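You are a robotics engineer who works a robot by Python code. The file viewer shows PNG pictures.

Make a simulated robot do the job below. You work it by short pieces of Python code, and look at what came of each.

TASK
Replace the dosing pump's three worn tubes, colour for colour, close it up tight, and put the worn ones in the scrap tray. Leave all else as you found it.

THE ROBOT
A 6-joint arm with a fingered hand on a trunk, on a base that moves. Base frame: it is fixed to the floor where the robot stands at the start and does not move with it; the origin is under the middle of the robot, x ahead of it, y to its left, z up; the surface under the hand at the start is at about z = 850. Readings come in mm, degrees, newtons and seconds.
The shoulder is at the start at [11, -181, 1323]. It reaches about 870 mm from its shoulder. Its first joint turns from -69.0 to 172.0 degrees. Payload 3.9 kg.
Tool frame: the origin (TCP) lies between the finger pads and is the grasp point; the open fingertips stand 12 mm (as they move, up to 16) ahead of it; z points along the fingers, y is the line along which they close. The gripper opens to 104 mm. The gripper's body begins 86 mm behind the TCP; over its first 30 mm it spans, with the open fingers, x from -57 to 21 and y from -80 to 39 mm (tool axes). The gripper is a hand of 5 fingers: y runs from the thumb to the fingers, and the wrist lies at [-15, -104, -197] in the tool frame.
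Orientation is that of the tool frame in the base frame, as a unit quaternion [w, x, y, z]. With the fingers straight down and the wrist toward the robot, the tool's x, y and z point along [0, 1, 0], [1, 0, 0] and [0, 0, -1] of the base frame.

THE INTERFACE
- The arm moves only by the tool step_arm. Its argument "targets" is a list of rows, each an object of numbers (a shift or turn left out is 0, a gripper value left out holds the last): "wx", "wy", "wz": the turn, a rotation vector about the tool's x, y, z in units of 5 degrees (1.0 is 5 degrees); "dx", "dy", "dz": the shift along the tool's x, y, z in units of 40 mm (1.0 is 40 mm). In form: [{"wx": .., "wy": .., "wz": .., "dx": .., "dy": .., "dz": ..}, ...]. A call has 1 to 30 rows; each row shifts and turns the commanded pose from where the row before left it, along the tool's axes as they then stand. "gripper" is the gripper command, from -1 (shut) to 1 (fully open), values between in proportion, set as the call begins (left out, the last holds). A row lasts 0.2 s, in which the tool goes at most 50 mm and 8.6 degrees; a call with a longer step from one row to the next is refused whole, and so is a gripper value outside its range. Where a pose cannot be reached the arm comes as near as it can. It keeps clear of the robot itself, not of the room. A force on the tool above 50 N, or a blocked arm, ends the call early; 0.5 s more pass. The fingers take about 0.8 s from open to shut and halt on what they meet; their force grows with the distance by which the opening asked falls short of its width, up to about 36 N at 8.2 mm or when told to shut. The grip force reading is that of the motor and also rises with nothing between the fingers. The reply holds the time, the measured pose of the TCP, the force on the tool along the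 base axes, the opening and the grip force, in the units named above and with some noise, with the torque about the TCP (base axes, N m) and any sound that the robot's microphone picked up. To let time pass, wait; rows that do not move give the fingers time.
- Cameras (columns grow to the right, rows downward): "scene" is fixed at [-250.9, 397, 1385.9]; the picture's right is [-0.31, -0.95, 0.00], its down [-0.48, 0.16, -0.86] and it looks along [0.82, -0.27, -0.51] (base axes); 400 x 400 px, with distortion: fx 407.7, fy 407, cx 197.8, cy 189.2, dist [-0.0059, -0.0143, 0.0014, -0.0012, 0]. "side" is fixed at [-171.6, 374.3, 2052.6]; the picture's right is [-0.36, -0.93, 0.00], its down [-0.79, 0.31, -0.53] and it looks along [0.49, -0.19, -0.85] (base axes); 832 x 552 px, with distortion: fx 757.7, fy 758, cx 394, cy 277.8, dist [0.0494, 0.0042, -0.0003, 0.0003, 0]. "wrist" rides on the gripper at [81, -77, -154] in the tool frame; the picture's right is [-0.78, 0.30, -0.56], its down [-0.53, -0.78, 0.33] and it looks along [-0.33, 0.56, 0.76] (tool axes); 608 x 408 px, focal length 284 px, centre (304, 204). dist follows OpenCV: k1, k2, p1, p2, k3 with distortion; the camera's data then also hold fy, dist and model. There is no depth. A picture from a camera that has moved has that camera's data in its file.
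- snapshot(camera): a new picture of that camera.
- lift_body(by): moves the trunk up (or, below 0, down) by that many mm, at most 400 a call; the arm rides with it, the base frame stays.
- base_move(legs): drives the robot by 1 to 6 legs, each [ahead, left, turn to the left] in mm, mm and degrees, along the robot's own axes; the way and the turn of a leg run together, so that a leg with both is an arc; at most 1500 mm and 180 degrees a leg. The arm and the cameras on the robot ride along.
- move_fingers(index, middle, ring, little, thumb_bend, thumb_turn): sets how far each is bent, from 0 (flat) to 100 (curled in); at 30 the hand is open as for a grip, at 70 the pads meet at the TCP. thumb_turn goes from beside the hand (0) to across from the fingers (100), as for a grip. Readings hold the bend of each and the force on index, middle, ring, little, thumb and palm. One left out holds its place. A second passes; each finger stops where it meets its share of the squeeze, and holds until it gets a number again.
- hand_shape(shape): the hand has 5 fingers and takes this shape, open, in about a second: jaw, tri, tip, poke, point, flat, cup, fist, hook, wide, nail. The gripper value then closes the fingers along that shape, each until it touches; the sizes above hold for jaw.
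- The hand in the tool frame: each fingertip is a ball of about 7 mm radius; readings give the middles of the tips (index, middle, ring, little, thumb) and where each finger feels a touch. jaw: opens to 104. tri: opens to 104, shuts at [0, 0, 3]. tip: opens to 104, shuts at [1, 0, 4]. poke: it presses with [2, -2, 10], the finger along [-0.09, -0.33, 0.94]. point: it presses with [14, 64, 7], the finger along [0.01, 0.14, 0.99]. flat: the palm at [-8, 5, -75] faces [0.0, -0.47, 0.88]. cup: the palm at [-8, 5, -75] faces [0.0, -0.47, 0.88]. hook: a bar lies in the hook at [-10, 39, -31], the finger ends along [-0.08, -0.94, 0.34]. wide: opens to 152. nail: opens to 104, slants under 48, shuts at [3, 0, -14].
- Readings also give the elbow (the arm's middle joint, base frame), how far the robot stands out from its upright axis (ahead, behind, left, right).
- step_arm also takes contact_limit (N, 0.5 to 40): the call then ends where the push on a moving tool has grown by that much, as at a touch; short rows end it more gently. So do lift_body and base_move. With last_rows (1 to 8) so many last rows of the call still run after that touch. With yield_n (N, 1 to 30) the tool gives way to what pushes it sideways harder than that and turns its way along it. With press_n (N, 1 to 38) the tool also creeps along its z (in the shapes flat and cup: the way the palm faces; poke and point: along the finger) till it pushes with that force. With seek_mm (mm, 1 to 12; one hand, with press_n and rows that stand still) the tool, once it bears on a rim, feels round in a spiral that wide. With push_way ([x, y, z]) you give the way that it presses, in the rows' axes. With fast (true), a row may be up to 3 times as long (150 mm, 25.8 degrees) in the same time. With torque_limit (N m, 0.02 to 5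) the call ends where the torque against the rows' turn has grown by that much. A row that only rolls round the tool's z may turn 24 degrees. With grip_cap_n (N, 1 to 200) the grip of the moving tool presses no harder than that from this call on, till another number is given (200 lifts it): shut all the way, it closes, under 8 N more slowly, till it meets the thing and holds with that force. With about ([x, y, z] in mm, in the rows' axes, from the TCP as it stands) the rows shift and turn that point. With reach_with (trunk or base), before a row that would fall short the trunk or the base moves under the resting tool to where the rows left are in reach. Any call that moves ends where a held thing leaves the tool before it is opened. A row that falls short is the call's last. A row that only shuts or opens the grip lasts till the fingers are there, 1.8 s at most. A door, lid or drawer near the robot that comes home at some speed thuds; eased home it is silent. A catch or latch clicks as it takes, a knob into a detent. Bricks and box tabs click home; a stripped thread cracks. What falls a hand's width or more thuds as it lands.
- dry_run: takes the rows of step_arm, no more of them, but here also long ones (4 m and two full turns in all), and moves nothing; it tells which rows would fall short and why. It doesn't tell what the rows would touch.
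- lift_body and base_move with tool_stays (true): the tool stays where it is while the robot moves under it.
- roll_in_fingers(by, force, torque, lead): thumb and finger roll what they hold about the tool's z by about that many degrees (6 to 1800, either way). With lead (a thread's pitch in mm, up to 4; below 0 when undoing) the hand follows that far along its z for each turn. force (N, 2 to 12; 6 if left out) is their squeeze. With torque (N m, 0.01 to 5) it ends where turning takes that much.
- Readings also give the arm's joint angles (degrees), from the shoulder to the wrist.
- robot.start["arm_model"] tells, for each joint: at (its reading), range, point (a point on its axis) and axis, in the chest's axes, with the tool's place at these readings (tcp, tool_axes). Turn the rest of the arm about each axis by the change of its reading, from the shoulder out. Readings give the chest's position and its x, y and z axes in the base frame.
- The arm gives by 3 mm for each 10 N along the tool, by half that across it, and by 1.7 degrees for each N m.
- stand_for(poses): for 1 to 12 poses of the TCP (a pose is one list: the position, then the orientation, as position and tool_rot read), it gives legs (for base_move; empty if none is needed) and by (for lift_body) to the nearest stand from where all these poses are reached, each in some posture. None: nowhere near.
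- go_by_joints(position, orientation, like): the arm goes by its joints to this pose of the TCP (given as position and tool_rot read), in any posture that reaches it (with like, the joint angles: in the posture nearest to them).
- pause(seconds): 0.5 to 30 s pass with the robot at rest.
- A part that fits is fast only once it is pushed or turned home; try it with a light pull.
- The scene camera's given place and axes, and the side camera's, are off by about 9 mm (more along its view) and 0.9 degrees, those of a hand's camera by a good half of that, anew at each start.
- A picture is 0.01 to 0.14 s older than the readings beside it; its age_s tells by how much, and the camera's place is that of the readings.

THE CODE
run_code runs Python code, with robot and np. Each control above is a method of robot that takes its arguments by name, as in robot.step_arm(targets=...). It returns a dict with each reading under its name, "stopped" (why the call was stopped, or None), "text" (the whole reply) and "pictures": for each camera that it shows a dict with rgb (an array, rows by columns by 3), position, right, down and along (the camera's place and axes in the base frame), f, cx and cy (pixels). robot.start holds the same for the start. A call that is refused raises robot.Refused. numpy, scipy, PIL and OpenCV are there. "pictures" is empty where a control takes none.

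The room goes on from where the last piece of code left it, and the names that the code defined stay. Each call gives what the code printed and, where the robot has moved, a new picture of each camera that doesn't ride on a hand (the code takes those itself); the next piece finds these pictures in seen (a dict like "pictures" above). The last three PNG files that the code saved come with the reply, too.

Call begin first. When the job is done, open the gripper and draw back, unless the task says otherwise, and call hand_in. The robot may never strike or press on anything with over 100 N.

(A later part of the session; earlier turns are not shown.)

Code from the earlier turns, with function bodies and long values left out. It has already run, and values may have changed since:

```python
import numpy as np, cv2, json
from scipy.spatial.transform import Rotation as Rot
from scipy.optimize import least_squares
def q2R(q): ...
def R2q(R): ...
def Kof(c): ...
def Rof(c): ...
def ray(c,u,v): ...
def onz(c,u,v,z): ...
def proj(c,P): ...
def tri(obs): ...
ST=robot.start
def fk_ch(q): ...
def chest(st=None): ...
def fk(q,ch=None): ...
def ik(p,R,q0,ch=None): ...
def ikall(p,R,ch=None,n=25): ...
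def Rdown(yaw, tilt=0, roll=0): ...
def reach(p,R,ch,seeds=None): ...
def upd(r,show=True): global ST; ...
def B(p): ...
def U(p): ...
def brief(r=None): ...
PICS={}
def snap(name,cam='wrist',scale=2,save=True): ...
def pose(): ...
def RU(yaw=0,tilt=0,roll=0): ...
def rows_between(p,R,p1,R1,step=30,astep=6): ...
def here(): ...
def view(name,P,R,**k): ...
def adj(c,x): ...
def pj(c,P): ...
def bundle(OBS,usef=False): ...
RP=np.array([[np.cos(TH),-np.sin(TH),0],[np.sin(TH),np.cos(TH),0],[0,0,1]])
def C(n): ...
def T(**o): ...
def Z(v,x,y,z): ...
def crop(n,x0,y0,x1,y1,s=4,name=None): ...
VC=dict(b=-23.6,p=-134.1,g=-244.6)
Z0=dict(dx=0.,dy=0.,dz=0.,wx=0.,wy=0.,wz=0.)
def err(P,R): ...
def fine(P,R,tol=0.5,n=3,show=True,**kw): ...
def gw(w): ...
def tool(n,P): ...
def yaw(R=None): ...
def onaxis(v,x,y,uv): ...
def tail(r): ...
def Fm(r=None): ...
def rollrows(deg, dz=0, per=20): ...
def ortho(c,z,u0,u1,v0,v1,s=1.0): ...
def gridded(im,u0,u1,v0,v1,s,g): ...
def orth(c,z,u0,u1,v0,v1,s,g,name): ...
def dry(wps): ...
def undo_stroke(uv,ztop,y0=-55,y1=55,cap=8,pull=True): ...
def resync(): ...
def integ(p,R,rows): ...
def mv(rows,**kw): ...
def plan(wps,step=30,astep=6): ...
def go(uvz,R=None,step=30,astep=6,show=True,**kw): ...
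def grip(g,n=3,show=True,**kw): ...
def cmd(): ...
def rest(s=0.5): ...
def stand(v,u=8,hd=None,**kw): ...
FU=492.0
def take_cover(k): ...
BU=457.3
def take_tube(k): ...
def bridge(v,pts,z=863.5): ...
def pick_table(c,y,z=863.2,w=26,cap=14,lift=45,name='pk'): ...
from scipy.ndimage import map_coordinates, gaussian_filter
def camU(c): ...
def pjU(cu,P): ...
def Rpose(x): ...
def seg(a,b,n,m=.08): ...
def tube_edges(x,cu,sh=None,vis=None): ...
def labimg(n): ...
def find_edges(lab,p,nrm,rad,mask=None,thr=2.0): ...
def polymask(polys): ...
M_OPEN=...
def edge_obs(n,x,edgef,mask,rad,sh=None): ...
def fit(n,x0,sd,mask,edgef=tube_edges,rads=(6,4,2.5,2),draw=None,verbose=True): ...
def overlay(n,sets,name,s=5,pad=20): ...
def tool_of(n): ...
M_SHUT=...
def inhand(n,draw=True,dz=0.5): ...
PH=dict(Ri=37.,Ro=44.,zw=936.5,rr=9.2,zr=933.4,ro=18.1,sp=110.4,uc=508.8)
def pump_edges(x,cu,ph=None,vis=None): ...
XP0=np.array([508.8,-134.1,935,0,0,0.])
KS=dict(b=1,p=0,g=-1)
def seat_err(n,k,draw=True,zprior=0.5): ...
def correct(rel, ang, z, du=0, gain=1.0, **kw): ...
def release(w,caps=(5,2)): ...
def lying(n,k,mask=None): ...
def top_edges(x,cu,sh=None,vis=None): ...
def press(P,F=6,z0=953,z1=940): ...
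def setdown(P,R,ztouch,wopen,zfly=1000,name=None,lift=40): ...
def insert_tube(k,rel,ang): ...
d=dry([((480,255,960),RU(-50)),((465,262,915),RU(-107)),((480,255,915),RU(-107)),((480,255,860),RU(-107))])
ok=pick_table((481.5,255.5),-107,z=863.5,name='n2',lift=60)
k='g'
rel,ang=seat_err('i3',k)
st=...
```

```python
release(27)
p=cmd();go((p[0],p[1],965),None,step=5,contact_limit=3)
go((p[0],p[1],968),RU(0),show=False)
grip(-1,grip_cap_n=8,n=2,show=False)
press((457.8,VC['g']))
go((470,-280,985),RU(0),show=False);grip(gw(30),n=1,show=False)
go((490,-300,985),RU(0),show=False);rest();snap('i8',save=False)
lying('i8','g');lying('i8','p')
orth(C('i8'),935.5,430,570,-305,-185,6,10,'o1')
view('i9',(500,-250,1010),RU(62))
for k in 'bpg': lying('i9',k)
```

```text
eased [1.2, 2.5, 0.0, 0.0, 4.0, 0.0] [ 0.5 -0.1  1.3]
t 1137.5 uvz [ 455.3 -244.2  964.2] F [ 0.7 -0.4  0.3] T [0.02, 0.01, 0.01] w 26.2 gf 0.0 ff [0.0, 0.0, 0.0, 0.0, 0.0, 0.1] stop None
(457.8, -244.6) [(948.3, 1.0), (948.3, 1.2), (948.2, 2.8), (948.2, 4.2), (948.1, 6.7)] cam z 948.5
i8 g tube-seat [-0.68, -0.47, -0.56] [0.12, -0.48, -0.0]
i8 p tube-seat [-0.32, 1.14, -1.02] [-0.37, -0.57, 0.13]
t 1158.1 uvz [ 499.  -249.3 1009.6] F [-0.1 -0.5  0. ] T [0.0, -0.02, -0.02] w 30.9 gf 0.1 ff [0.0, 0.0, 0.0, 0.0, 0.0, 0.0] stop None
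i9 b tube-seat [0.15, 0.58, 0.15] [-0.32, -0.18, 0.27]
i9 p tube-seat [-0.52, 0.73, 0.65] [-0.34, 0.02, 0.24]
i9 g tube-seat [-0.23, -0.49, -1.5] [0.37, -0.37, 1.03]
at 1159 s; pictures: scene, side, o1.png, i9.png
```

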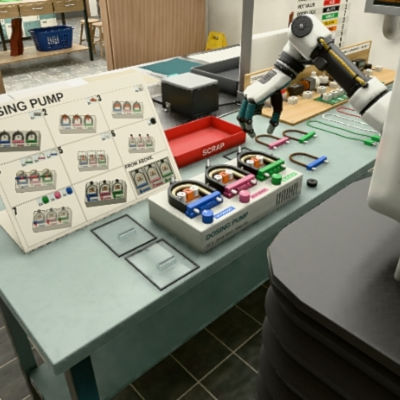

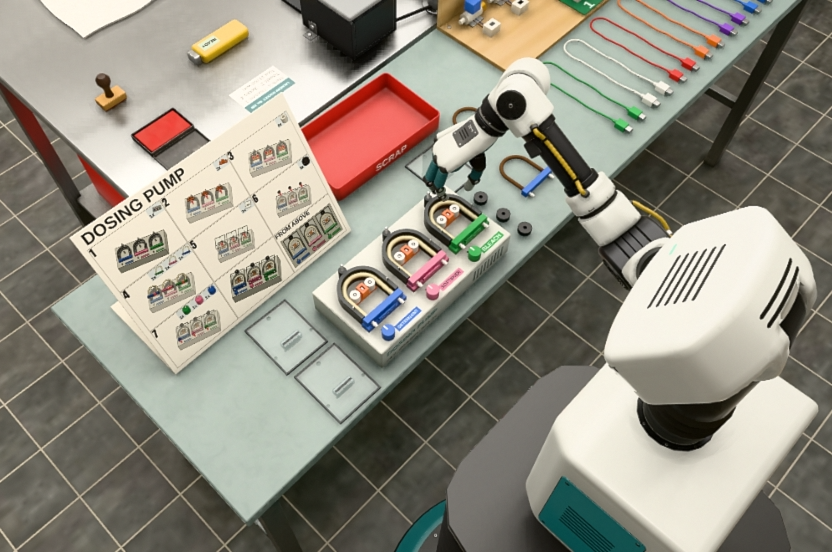

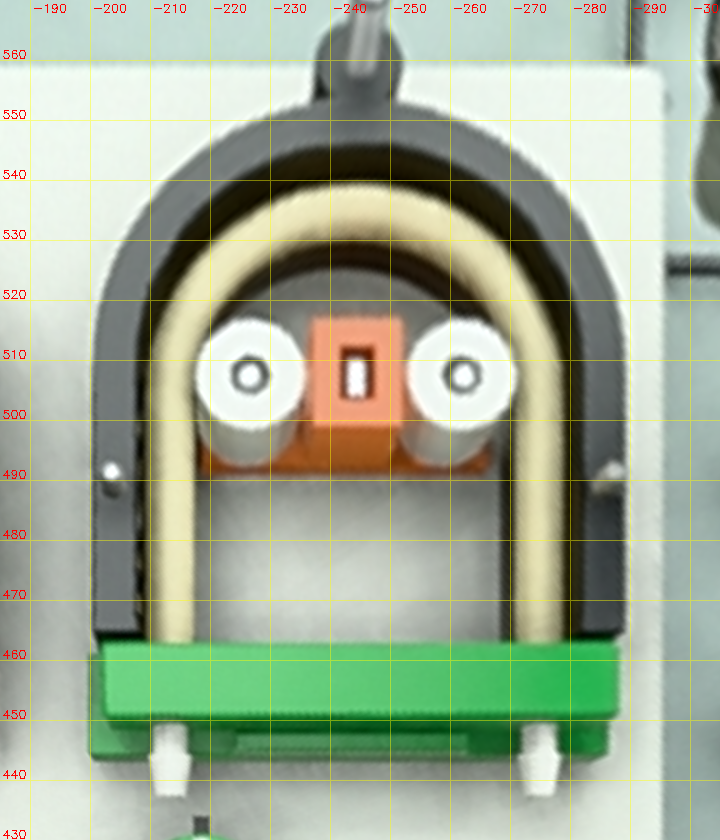

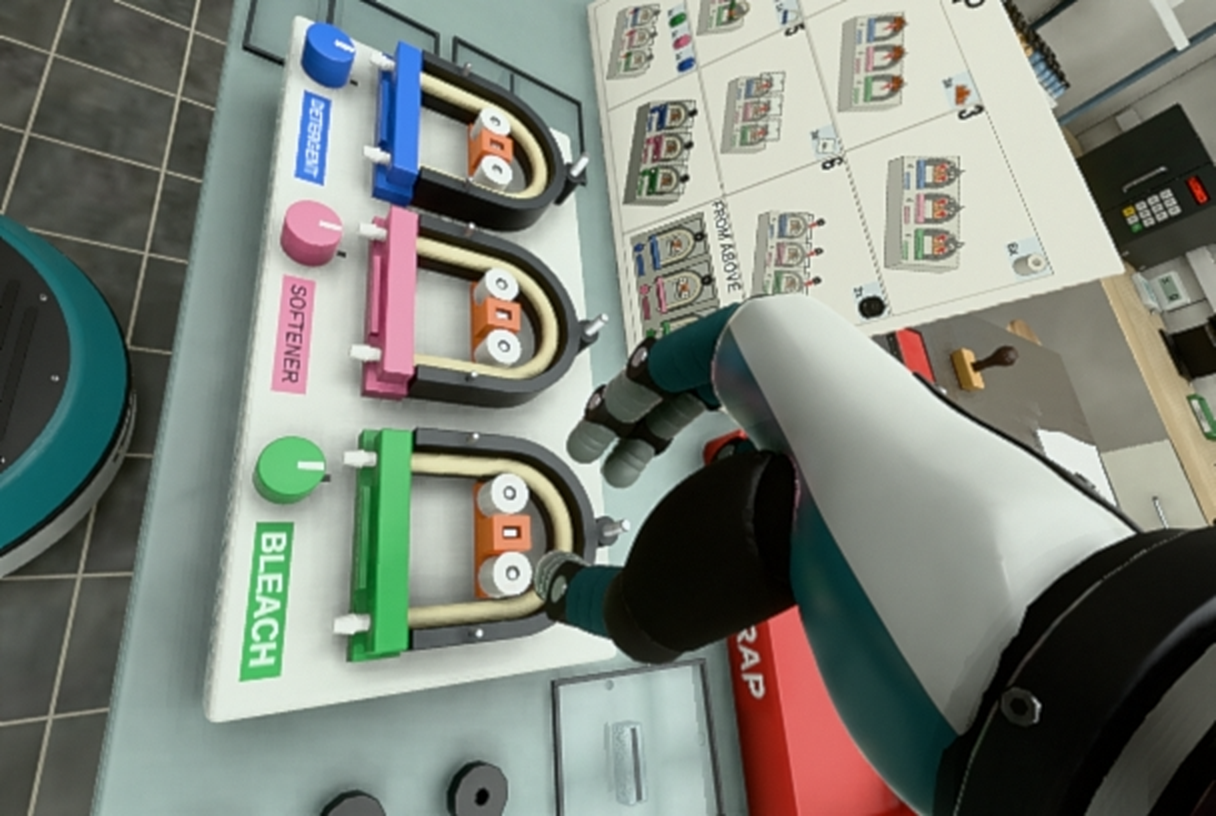

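```python
CS=dict(x0=-38.,x1=81.5,y=47.,b=2.8,t=4.)
def cover_edges(x,cu,cs=None,vis=None):
    cs=cs or CS;R=Rpose(x);o=R.T@(cu[0]-x[:3]);x0,x1,y,b,t=[cs[k] for k in('x0','x1','y','b','t')];Ps=[];Ds=[]
    if vis is None: vis=(o[0]>x1,o[0]<x0,o[1]>y,o[1]<-y)
    for (a,c,n),vs in zip([((x1,-y),(x1,y),24),((x0,-y),(x0,y),24),((x0,y),(x1,y),30),((x0,-y),(x1,-y),30)],vis):
        z=-t if vs else 0;p,d=seg((*a,z),(*c,z),n,.05);Ps.append(p);Ds.append(d)
    x0+=b;x1-=b;y-=b
    for (a,c,n),vs in zip([((x1,-y),(x1,y),24),((x0,-y),(x0,y),24),((x0,y),(x1,y),30),((x0,-y),(x1,-y),30)],vis):
        z=0 if vs else -cs.get('ti',0);p,d=seg((*a,z),(*c,z),n,.05);Ps.append(p);Ds.append(d)
    return np.vstack(Ps)@R.T+x[:3],np.vstack(Ds)@R.T,vis
CS['ti']=2.
items=[('g7',(609,-363,854,0,0,0)),('g9',(609,-363,854,0,0,0)),('np1',(609,-363,854,0,0,0)),('np2',(609,-363,854,0,0,0)),('c8',(552,109,854,-2,0,0)),('c8',(423,106,854,0,0,0)),('n1',(552,109,854,-2,0,0)),('h3',(609,-363,854,0,0,0))]
xs=[fit(n,x0,(4,4,.7,3,.3,.3),M_OPEN,edgef=cover_edges,rads=(6,3,1.5,1.2)) for n,x0 in items]
keys=['x1','y','b','t','ti']
for it in range(2):
    ob=[edge_obs(n,x,cover_edges,M_OPEN,1.2) for (n,_),x in zip(items,xs)]
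    def f(z):
        cs=dict(CS);cs.update(zip(keys,z[:5]));res=[]
        for i,(cu,q,nr,ok,vis) in enumerate(ob):
            x=z[5+6*i:11+6*i];e=((pjU(cu,cover_edges(x,cu,cs,vis)[0])-q)*nr).sum(1)[ok]/.5
            res+=[np.sign(e)*np.sqrt(np.log1p(e**2)),[(x[2]-854.7)/.7,x[4]/.15,x[5]/.15]]
        return np.concatenate(res)
    s=least_squares(f,np.r_[[CS[k] for k in keys],np.ravel(xs)]);CS.update(zip(keys,s.x[:5]));xs=list(s.x[5:].reshape(-1,6))
    print({k:round(float(v),2) for k,v in CS.items()})
for (n,_),x in zip(items,xs): print(n,x)
fit('g9',xs[1],(4,4,.7,3,.3,.3),M_OPEN,edgef=cover_edges,rads=(1.5,),draw='f1')
# holes in the cover's frame
def incover(n,x,px,py,dz=-1.5):
    P=Z(n,px,py,x[2]+dz);return (Rpose(x).T@(P-x[:3]))[:2]
print(incover('g7',xs[0],287,193),incover('g7',xs[0],108,216),incover('g7',xs[0],273,322),incover('g9',xs[1],160,268),incover('g9',xs[1],247,441),incover('np2',xs[3],251,227),incover('np2',xs[3],53,382),incover('np2',xs[3],352,419))
for n,k in[('v1','g'),('v2','p'),('v3','b'),('v6','p'),('v5','g'),('v5','p'),('v4','p')]:
    xp=fit(n,XP0,(1,1,.7,.2,.2,.2),M_OPEN,edgef=pump_edges,rads=(2,1.5),verbose=False)
    x=fit(n,(488.5,VC[k],941,0,0,0),(3,3,.5,2,.3,.3),M_OPEN,edgef=cover_edges,rads=(2,1.5,1.2),verbose=False,draw='f2' if n=='v2' else None)
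    print(n,k,x[:3]-xp[:3]-[0,KS[k]*PH['sp'],0],x[3:],xp-XP0)
```

```text
g7 fit [605.62, -362.74, 854.76, -1.06, 0.73, 0.47] n 216 med 0.25 sd [0.18, 0.13, 0.39, 0.1, 0.15, 0.2]
g9 fit [607.23, -361.36, 855.29, -1.27, -0.34, 0.14] n 112 med 0.19 sd [0.15, 0.1, 0.49, 0.12, 0.23, 0.25]
np1 fit [606.19, -363.1, 856.78, -1.19, -0.06, 0.03] n 158 med 0.29 sd [0.07, 0.09, 0.19, 0.08, 0.12, 0.2]
np2 fit [607.27, -363.82, 854.61, -1.24, 0.03, 0.16] n 199 med 0.42 sd [0.08, 0.07, 0.22, 0.07, 0.15, 0.23]
c8 fit [550.52, 109.13, 854.97, -2.0, 0.46, -0.11] n 216 med 0.11 sd [0.16, 0.08, 0.37, 0.1, 0.17, 0.25]
c8 fit [420.63, 106.4, 854.29, -1.35, 0.06, -0.05] n 216 med 0.3 sd [0.07, 0.07, 0.28, 0.08, 0.26, 0.28]
n1 fit [552.14, 107.96, 853.97, -1.86, -0.17, 0.56] n 212 med 0.24 sd [0.08, 0.2, 0.22, 0.11, 0.17, 0.12]
h3 fit [607.17, -365.56, 853.94, -1.39, 0.34, -0.14] n 193 med 0.11 sd [0.26, 0.3, 0.48, 0.18, 0.16, 0.18]
{'x0': -38.0, 'x1': 81.89, 'y': 47.38, 'b': 3.22, 't': 3.36, 'ti': 2.41}
{'x0': -38.0, 'x1': 81.91, 'y': 47.42, 'b': 3.17, 't': 3.49, 'ti': 2.92}
g7 [ 605.5 -362.6  854.6   -1.1    0.2    0.2]
g9 [ 606.8 -360.9  856.1   -1.2   -0.1   -0. ]
np1 [ 606.  -363.2  856.6   -1.3    0.1    0. ]
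np2 [ 607.1 -363.7  854.    -1.3    0.     0. ]
c8 [550.6 109.1 854.4  -2.    0.1  -0. ]
c8 [420.5 106.3 854.   -1.3  -0.    0. ]
n1 [551.9 108.  854.2  -1.8  -0.2   0.4]
h3 [ 606.7 -365.4  854.5   -1.3    0.1   -0. ]
g9 fit [606.73, -360.9, 856.12, -1.2, -0.07, -0.08] n 112 med 0.12 sd [0.13, 0.1, 0.49, 0.12, 0.23, 0.25]
[72.3  0.2] [ 1.1 41.4] [  0.8 -40.1] [71.2 -3.2] [  0.5 -43.7] [71.8  0.1] [ 1.  40.9] [  0.8 -40.7]
v1 g [-20.5   0.1   5.5] [-0.  -0.2 -0.1] [ 0.1 -0.2  1.2  0.   0.  -0.1]
v2 p [-20.5   0.3   5.6] [ 0.  0. -0.] [-0.5  1.6 -0.1  0.  -0.1 -0. ]
v3 b [-20.6   0.1   5.4] [-0.1 -0.3  0. ] [-0.2 -0.4  0.6 -0.   0.2 -0.1]
v6 p [-20.5   0.    5.4] [-0.1 -0.1 -0.1] [-0.3 -0.5  0.9  0.   0.1  0. ]
v5 g [-20.7   0.1   5.5] [-0.1 -0.2 -0. ] [ 0.4  0.1  0.1 -0.1  0.1  0. ]
v5 p [-20.6   0.1   5.9] [-0.2  0.1 -0.2] [ 0.4  0.1  0.1 -0.1  0.1  0. ]
v4 p [-20.7   0.    6.1] [0.  0.1 0.1] [ 0.6  0.7  0.5 -0.1  0.   0.1]
at 1159 s; pictures: f1.png, f2.png
```

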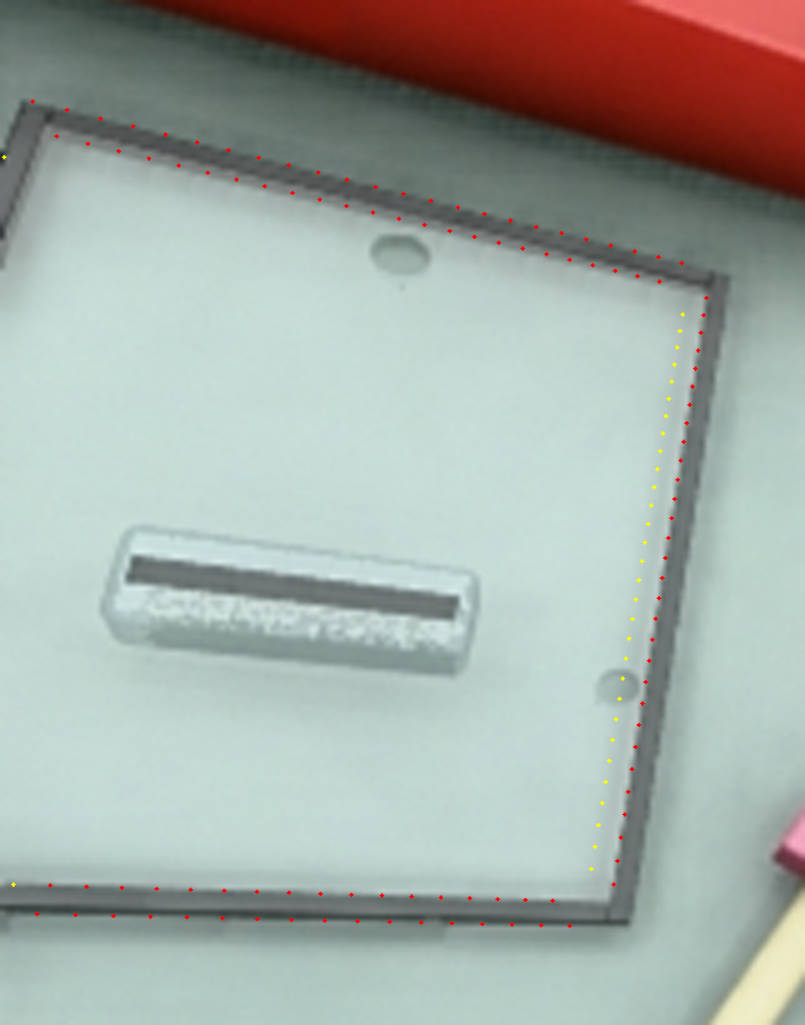

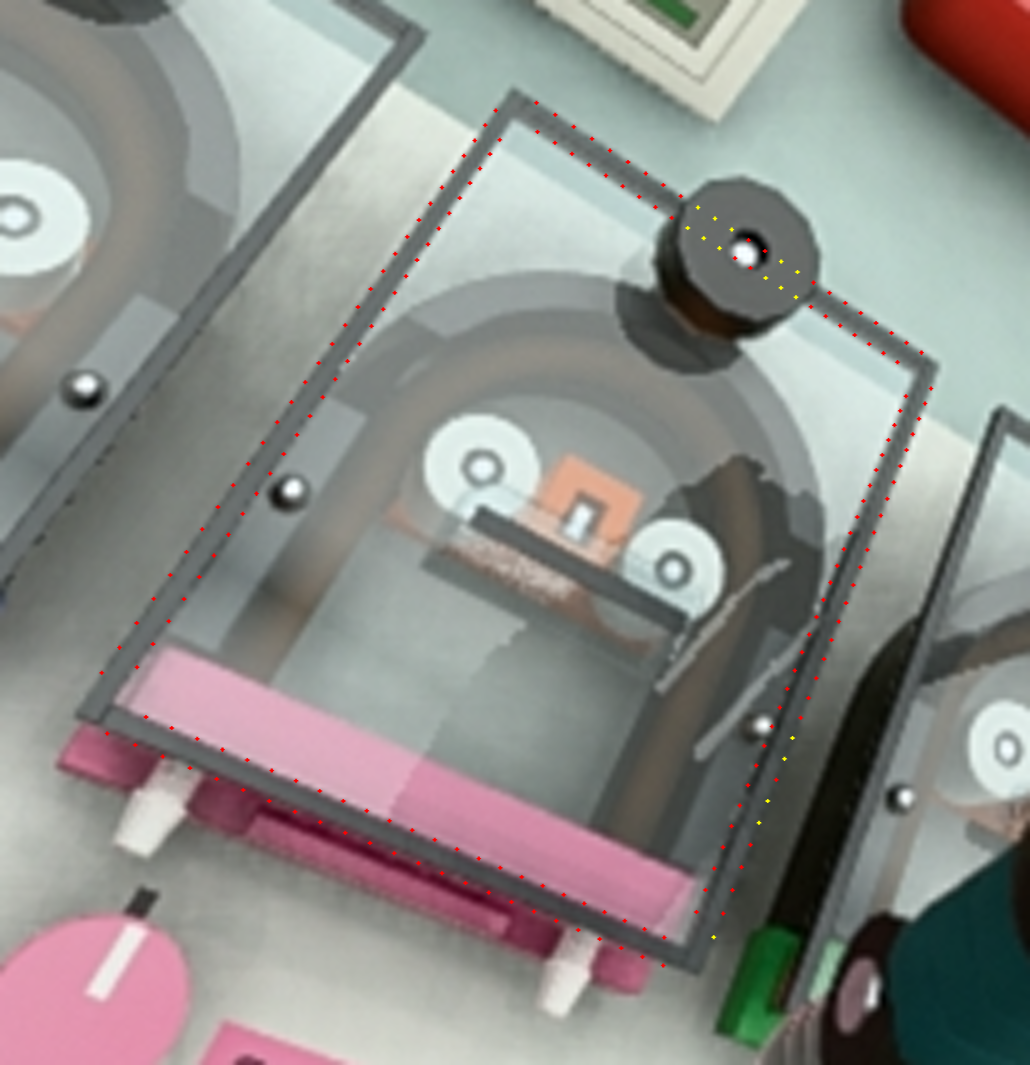

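```python
def cover_seed(n,x0,mask,du=4,dyaw=4):
    cu=camU(C(n));L=labimg(n)[...,0];x0=np.array(x0,float);cs=CS;b=cs['b']/2
    a0,a1,y=cs['x0']+b,cs['x1']-b,cs['y']-b
    def ring(e): return np.vstack([seg((a1+e,-y,-1.5),(a1+e,y,-1.5),24)[0],seg((a0-e,-y,-1.5),(a0-e,y,-1.5),24)[0],seg((a0,y+e,-1.5),(a1,y+e,-1.5),30)[0],seg((a0,-y-e,-1.5),(a1,-y-e,-1.5),30)[0]])
    Pm=np.vstack([ring(0),ring(4.5),ring(-4.5)]);N=len(Pm)//3;best=None
    p0=pjU(cu,Pm[:N]@Rpose(x0).T+x0[:3]);mk=cv2.dilate(mask.astype(np.uint8),np.ones((9,9),np.uint8))>0
    ok=~mk[np.clip(p0[:,1].astype(int),0,407),np.clip(p0[:,0].astype(int),0,607)]&(p0[:,0]>8)&(p0[:,1]>8)&(p0[:,1]<400)
    for yw in np.arange(-dyaw,dyaw+.1,.75):
        x=x0.copy();x[3]+=yw;Q=Pm@Rpose(x).T+x[:3]
        for a in np.arange(-du,du+.1,.75):
            for c in np.arange(-du,du+.1,.75):
                p=pjU(cu,Q+[a,c,0])-.5;v=map_coordinates(L,[p[:,1],p[:,0]],order=1,mode='nearest').reshape(3,N)
                sc=np.clip(np.minimum(v[1],v[2])-v[0],-5,12)[ok].mean()
                if best is None or sc>best[0]: best=(sc,x+[a,c,0,0,0,0])
    return best[1]
def cover_on_table(n,x0,draw=None):
    x=cover_seed(n,x0,M_OPEN,du=5);return fit(n,x,(2,2,.5,1.5,.2,.2),M_OPEN,edgef=cover_edges,rads=(1.5,1.2,1.2),draw=draw)
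def pick_cover(x0,name):
    go((x0[0]+3,x0[1],max(cmd()[2],935)),RU(0),show=False)
    go((x0[0]+10,x0[1]-25,925),RU(0),show=False,step=15);rest();snap(name,save=False)
    x=cover_on_table(name,x0,'f'+name)
    if np.hypot(*(x[:2]-x0[:2]))>4.5: return False
    c=(x[:2]+np.array(x0[:2]))/2+[3.6,0];R=RU(x[3])
    grip(gw(30),n=1,show=False)
    go((c[0],c[1],890),R,step=12,contact_limit=3,show=False)
    if not ST['stopped']: go((c[0],c[1],868.8),R,step=2,contact_limit=2.5,show=False)
    if ST['stopped']: brief();return False
    grip(-1,grip_cap_n=12,n=4)
    if min(ST['finger forces'][:2])<2: return False
    p=cmd();go((p[0],p[1],900),None,step=6,contact_limit=6,show=False)
    return not ST['stopped']
M_COV=M_SHUT|polymask([[(545,470),(640,500),(640,545),(545,500)]])
def cover_err(n,k,draw=True):
    c=PICS[n];Rt=RP.T@c['R'];y=np.degrees(np.arctan2(Rt[1,1],Rt[0,1]));pc=U(c['position'])-Rt@np.array([82.1,-76.7,-154.1])
    x0=np.r_[pc+Rt@[0,-3.6,14.3],y,np.degrees(np.arcsin(-Rt[2,1])),np.degrees(np.arcsin(Rt[2,0]))]
    xc=fit(n,cover_seed(n,x0,M_COV),(2,2,.7,1.5,1.5,1),M_COV,edgef=cover_edges,rads=(2,1.5,1.2,1.2),verbose=False)
    xp=fit(n,XP0+[0,0,.6,0,0,0],(1.2,1.2,.8,.2,.2,.2),M_COV,edgef=pump_edges,rads=(3,2,1.5),verbose=False)
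    Rp=Rpose(xp);rel=Rp.T@(xc[:3]-xp[:3])-[-20.6,KS[k]*PH['sp']+.1,5.6];ang=Rot.from_matrix(Rp.T@Rpose(xc)).as_euler('ZYX',degrees=True)
    print(n,'cover-seat',rel.round(2).tolist(),'ypr',ang.round(2).tolist(),'| pump',(xp-XP0).round(1),'cover-tcp',(xc[:3]-pc).round(1),'stud dv',round(rel[1]+71*np.radians(ang[0]),2))
    if draw:
        cu=camU(C(n));a=pjU(cu,cover_edges(xc,cu)[0]);b=pjU(cu,pump_edges(xp,cu)[0]);b=b[(b[:,0]>170)&(b[:,0]<360)&(b[:,1]>130)&(b[:,1]<340)]
        overlay(n,[(a,np.ones(len(a),bool)),(b,np.zeros(len(b),bool))],'f'+n,s=5)
    return rel,ang
go((540,-300,1010),RU(0),show=False)
ok=pick_cover(np.array([606.5,-363.5,854.5,-1.3,0,0]),'k1')
if ok:
    p=cmd();go((p[0],p[1],1000),RU(0),step=20,show=False)
    go((FU,VC['g'],1000),RU(0),step=20,show=False)
    go((FU,VC['g'],980),RU(0),step=5,contact_limit=3);rest();snap('k2')
    rel,ang=cover_err('k2','g')
```

```text
k1 fit [606.79, -364.51, 855.04, -1.28, -0.15, 0.08] n 194 med 0.07 sd [0.07, 0.06, 0.24, 0.08, 0.14, 0.17]
t 1171.9 uvz [ 611.2 -365.8  867.5] F [ 0.5 -0.2 -0.2] T [0.02, 0.0, -0.02] w 10.2 gf 12.5 ff [5.7, 5.7, 0.0, 0.0, 11.4, 0.0] stop None
  tips [[9.4, 10.7, 4.2], [-7.8, 10.6, 4.1], [-24.8, -6.8, -63.3], [-35.5, -7.2, -68.8], [1.2, -13.0, 3.4]] [[9.9, 5.7, 3.9], [-8.1, 5.9, 4.3], None, None, [0.9, -8.0, 2.7]]
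t 1179.4 uvz [ 491.3 -244.6  979.3] F [ 0.1  1.  -1.1] T [0.01, 0.02, 0.0] w 10.1 gf 12.1 ff [5.6, 5.8, 0.0, 0.0, 11.3, 0.1] stop None
k2 cover-seat [-1.79, 1.37, 25.19] ypr [-0.89, 0.67, -0.58] | pump [0.3 0.8 0.6 0.  0.1 0.1] cover-tcp [ -5.1   1.1 -13.7] stud dv 0.28
at 1180 s; pictures: scene, side, fk1.png, k2.png, fk2.png
```

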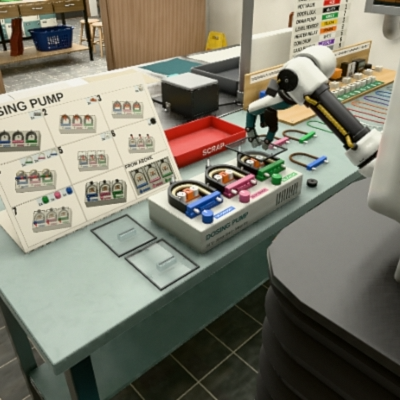

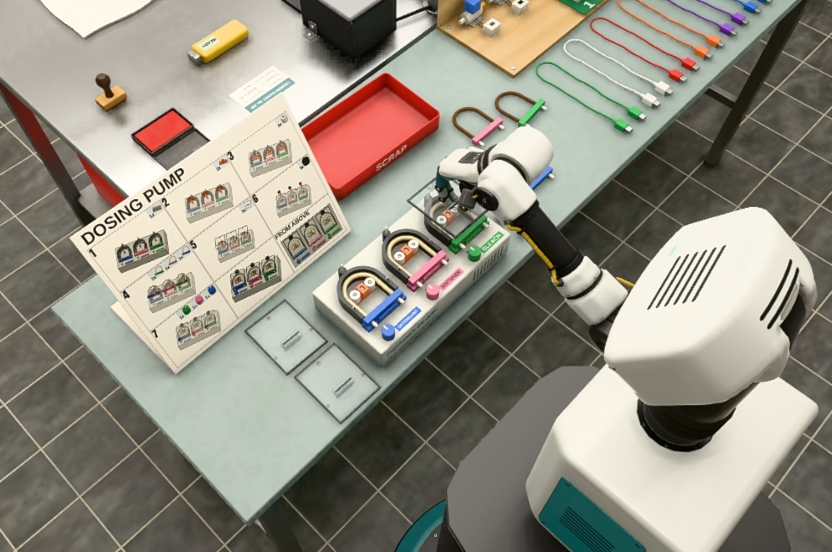

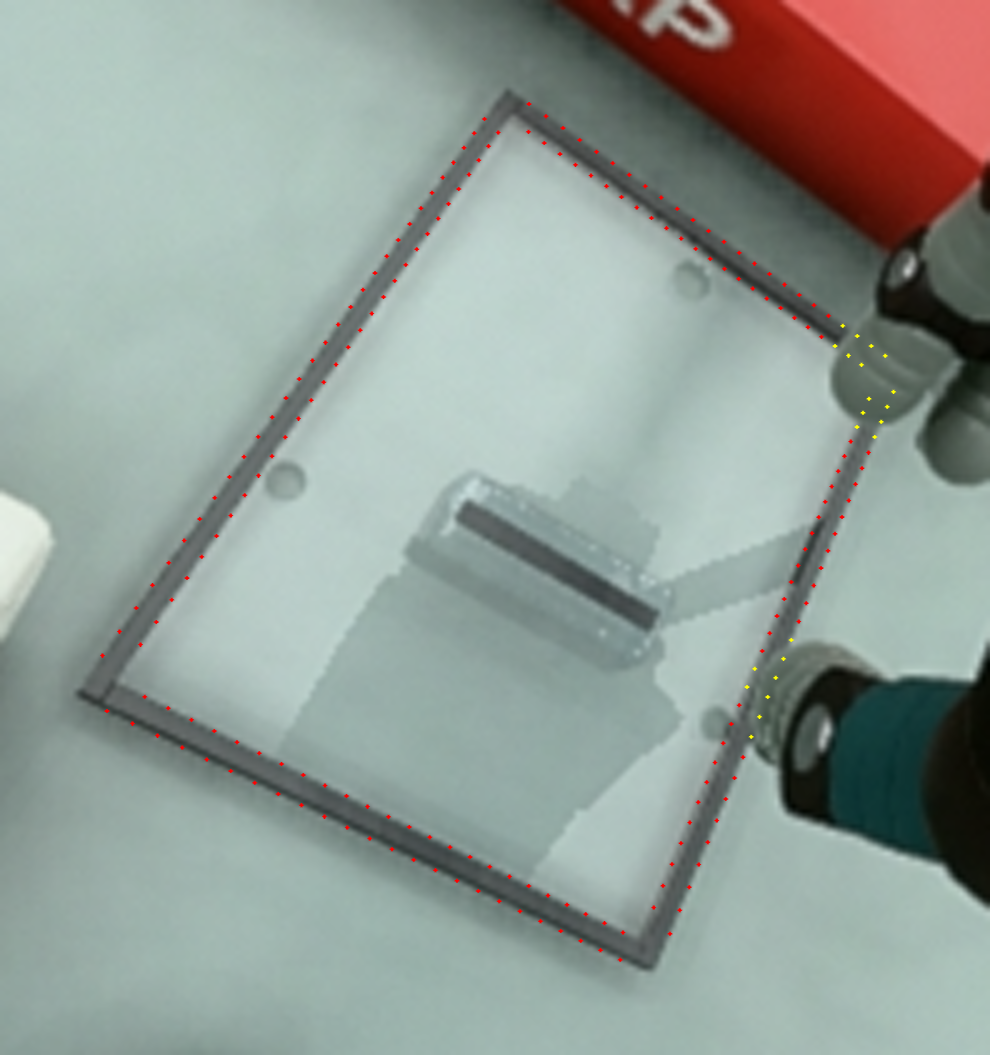

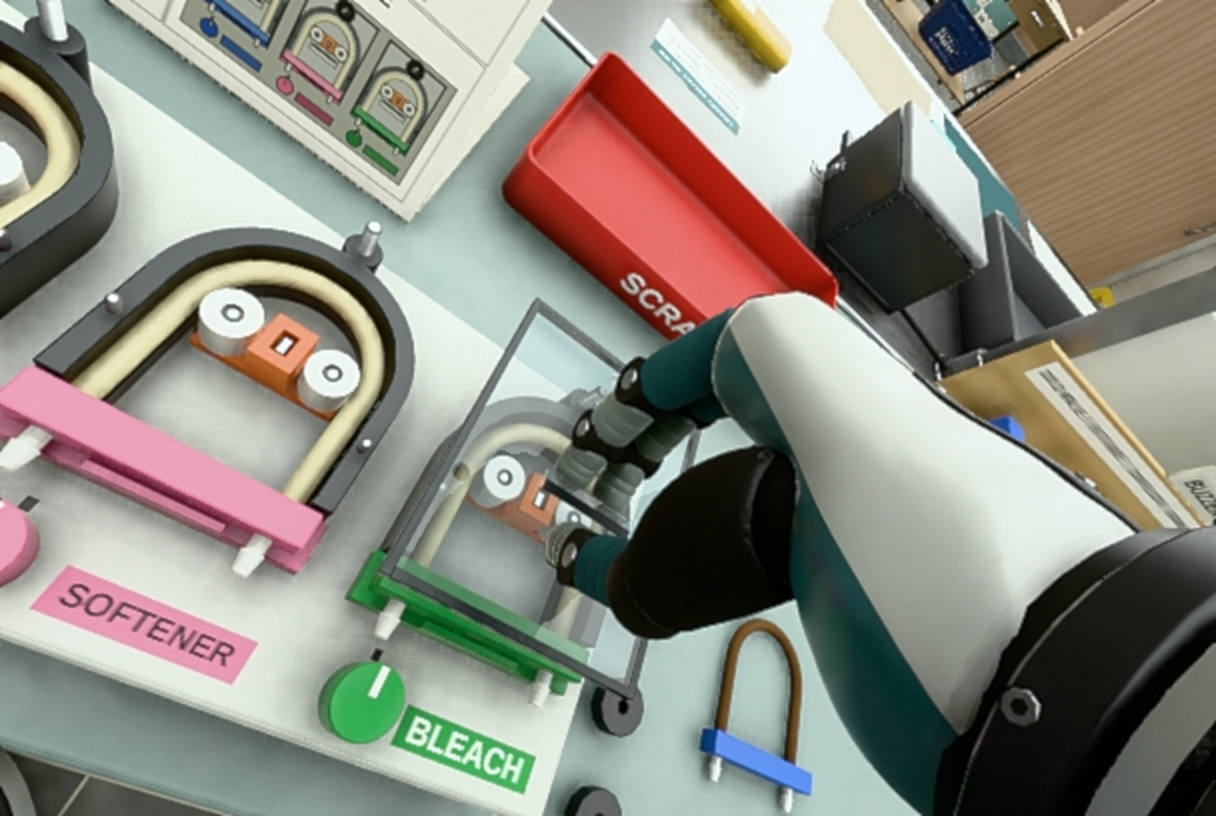

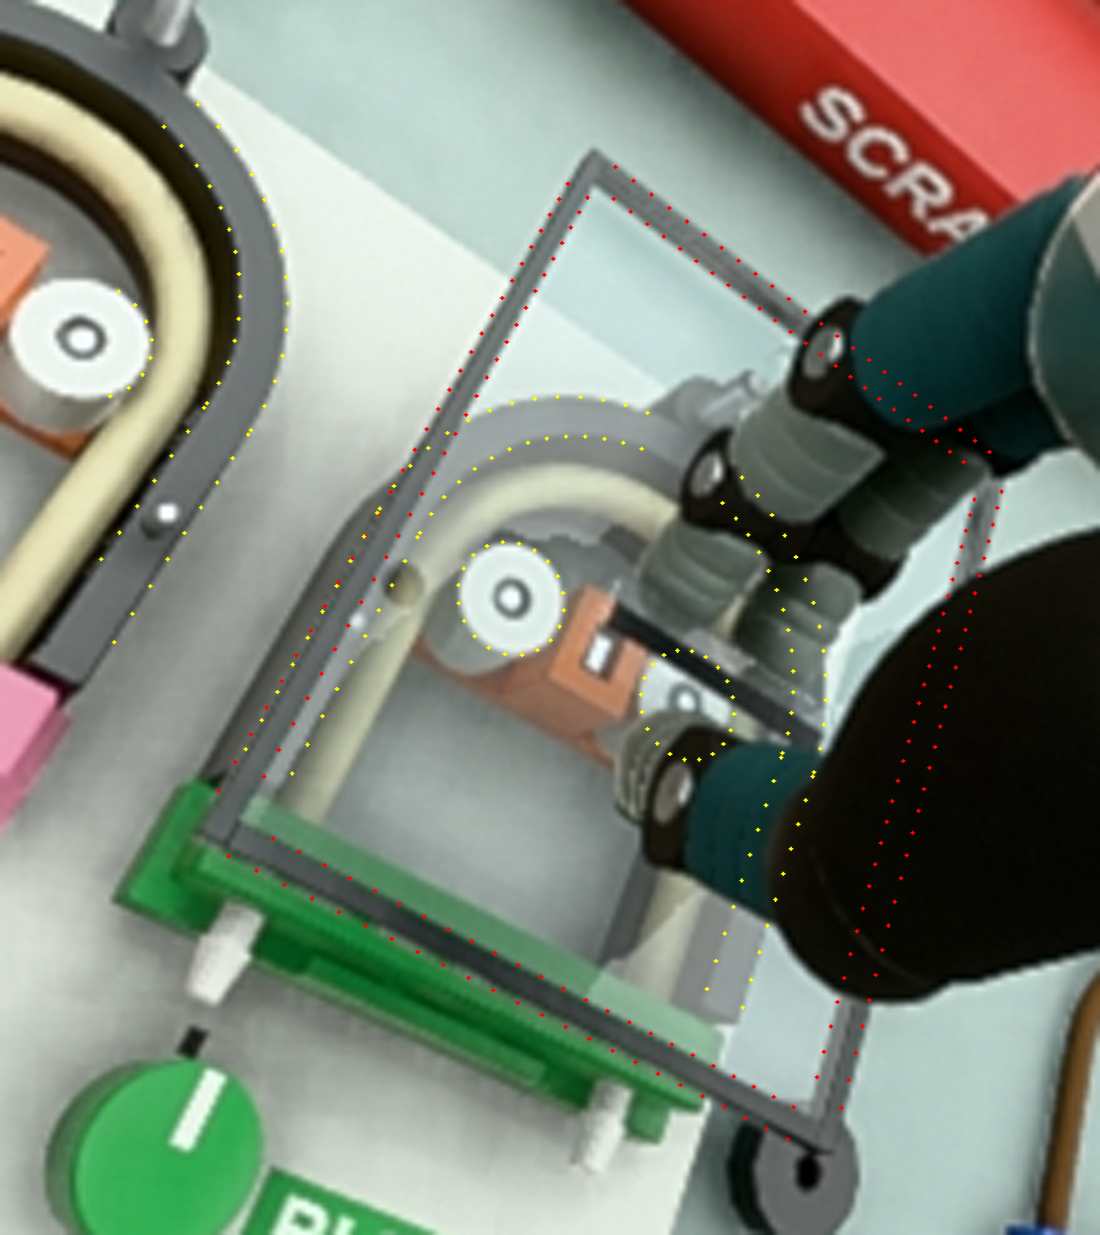

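```python
print('reference');cover_err('cvg1','g',False);cover_err('cvp1','p',False);cover_err('c3','b',False)
def put_cover(k,rel,ang):
    correct(rel,ang*[1,.8,.6],20,step=1.5,contact_limit=2.5);rest();snap('k3',save=False)
    rel,ang=cover_err('k3',k,False)
    for i in range(3):
        if abs(rel[0])<.6 and abs(rel[1]+71*np.radians(ang[0]))<.6 and abs(rel[1])<.9: break
        correct(rel*[.8,.8,1],ang*[.8,0,0],19.5+(i%2)*.7,step=1.5,contact_limit=2.5);rest();snap('k3',save=False)
        rel,ang=cover_err('k3',k,False)
    for z in(13,8,-2.5):
        correct(rel*[.6,.6,1],ang*[.5,0,0],z,step=.7,contact_limit=2.2);st=ST['stopped'];rest();print(here(),Fm(),bool(st));snap('k4',save=False)
        rel,ang=cover_err('k4',k,True)
        if st or abs(ang[1])>2.5: break
    return rel,ang
rel,ang=put_cover('g',rel,ang)
```

```text
reference
cvg1 cover-seat [-0.5, -0.13, -0.7] ypr [-0.19, -0.6, -0.44] | pump [-0.4 -0.6  2.  -0.   0.1  0.1] cover-tcp [ -4.1  -1.3 -14.6] stud dv -0.36
cvp1 cover-seat [-0.52, 0.45, -1.2] ypr [-0.01, -0.57, 0.13] | pump [ 0.3 -0.5  0.7  0.   0.1 -0.2] cover-tcp [ -3.5   1.2 -14.3] stud dv 0.44
c3 cover-seat [-0.63, 0.39, -0.08] ypr [-0.37, -0.07, -0.11] | pump [ 0.4 -1.1  1.   0.  -0.   0.1] cover-tcp [ -2.9  -1.3 -14.9] stud dv -0.06
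k3 cover-seat [0.72, 0.72, 19.53] ypr [-2.71, 1.4, -0.09] | pump [-0.3 -0.1  1.3  0.   0.2  0. ] cover-tcp [ -5.9   1.7 -14.1] stud dv -2.64
k3 cover-seat [-0.09, 0.05, 19.34] ypr [0.7, -3.09, 0.44] | pump [-0.3  1.   2.1 -0.   0.1  0.1] cover-tcp [ -5.5   1.6 -14.3] stud dv 0.91
k3 cover-seat [-0.44, -1.08, 18.45] ypr [-0.0, 0.65, -0.14] | pump [0.1 0.5 1.3 0.1 0.1 0.1] cover-tcp [ -5.1   1.2 -15.2] stud dv -1.08
k3 cover-seat [-0.4, -0.27, 19.85] ypr [0.43, 1.22, 0.45] | pump [0.2 0.2 0.8 0.  0.1 0.1] cover-tcp [ -5.4   0.8 -14. ] stud dv 0.26
[ 494.3 -244.7  969.7] [-0.  -0.4 -0.7] False
k4 cover-seat [-0.54, 0.73, 14.62] ypr [0.04, 1.15, -0.16] | pump [0.7 0.2 0.8 0.1 0.1 0.1] cover-tcp [ -5.4   1.4 -13.9] stud dv 0.78
[ 492.8 -245.5  962.6] [-0.1 -0.3 -0.1] False
k4 cover-seat [-0.26, -0.2, 7.37] ypr [0.72, 1.48, -0.23] | pump [-0.4  0.6  1.4 -0.   0.1  0.1] cover-tcp [ -5.5   0.5 -13.8] stud dv 0.69
[ 493.9 -246.2  954.5] [ 0.2  0.  -0.1] True
k4 cover-seat [0.12, -0.4, -1.89] ypr [0.33, -0.9, -0.03] | pump [-1.6  1.3  1.9  0.1  0.1 -0. ] cover-tcp [ -5.3   0.3 -14.6] stud dv 0.01
at 1195 s; pictures: scene, side, fk4.png
```

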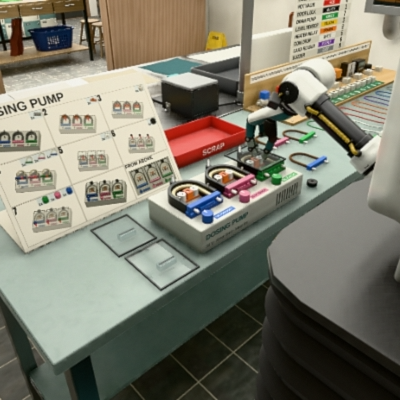

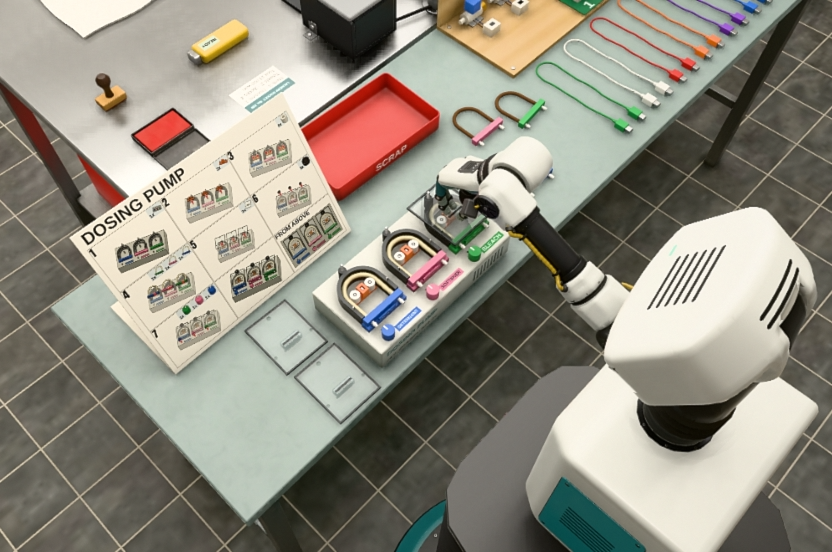

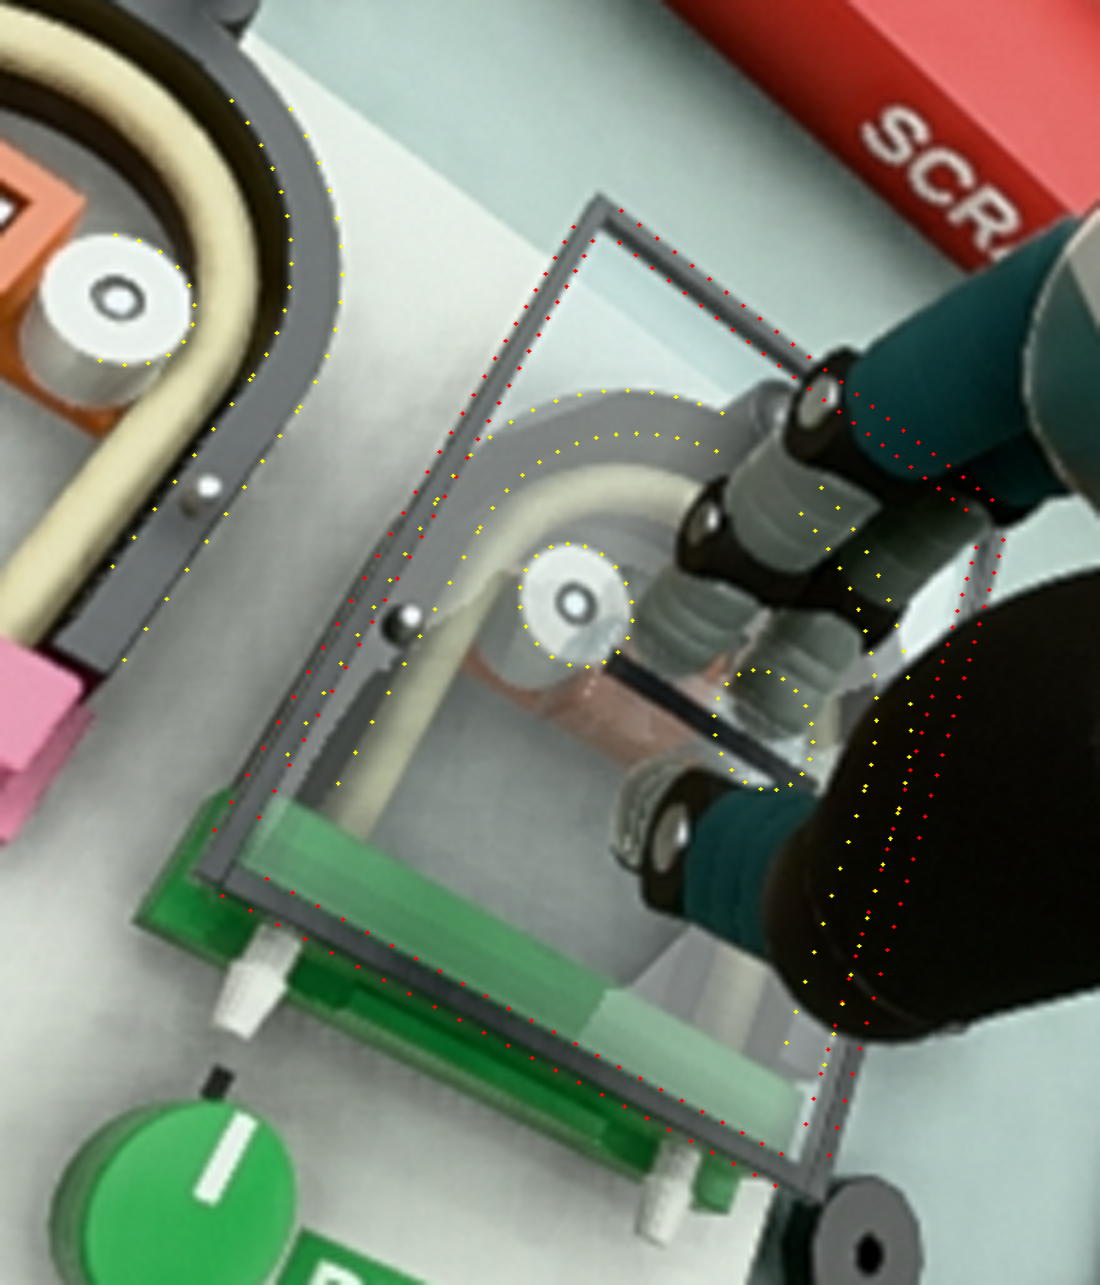

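```python
def finish_cover(k,name):
    for i in range(4):
        if Fm()[2]>2.5: break
        mv([dict(dz=.7/40)]+[dict(Z0)]*3);print(here(),Fm())
    release(30)
    p=cmd();go((p[0],p[1],985),None,step=5,contact_limit=3,show=False)
    go((500,VC[k]-25,1005),RU(0),show=False);rest();snap(name)
    cover_lies(name,k)
def cover_lies(n,k):
    xp=fit(n,XP0+[0,0,.6,0,0,0],(1.2,1.2,.8,.2,.2,.2),M_OPEN,edgef=pump_edges,rads=(3,2,1.5),verbose=False)
    x=fit(n,(xp[0]-20.6,xp[1]+KS[k]*PH['sp'],xp[2]+5.6,0,0,0),(3,3,2,2,2,2),M_OPEN,edgef=cover_edges,rads=(2,1.5,1.2),verbose=False)
    print(n,k,'cover-seat',(x[:3]-xp[:3]-[-20.6,KS[k]*PH['sp']+.1,5.6]).round(2).tolist(),(x[3:]-xp[3:]).round(2).tolist())
finish_cover('g','k5');crop('k5',230,280,650,720,5)
```

```text
[ 493.9 -246.2  954.5] [ 0.3 -0.3 -0.1]
[ 492.9 -245.6  954.9] [ 0.9 -0.9  2.2]
[ 492.9 -245.6  954.6] [ 1.5 -0.9  2.5]
eased [1.7, 1.9, 0.0, 0.0, 2.8, 0.0] [ 1.  -0.8  2.7]
k5 g cover-seat [-0.65, 0.98, -0.15] [-0.0, -0.36, -0.49]
at 1204 s; pictures: scene, side, k5.png, k5c.png
```

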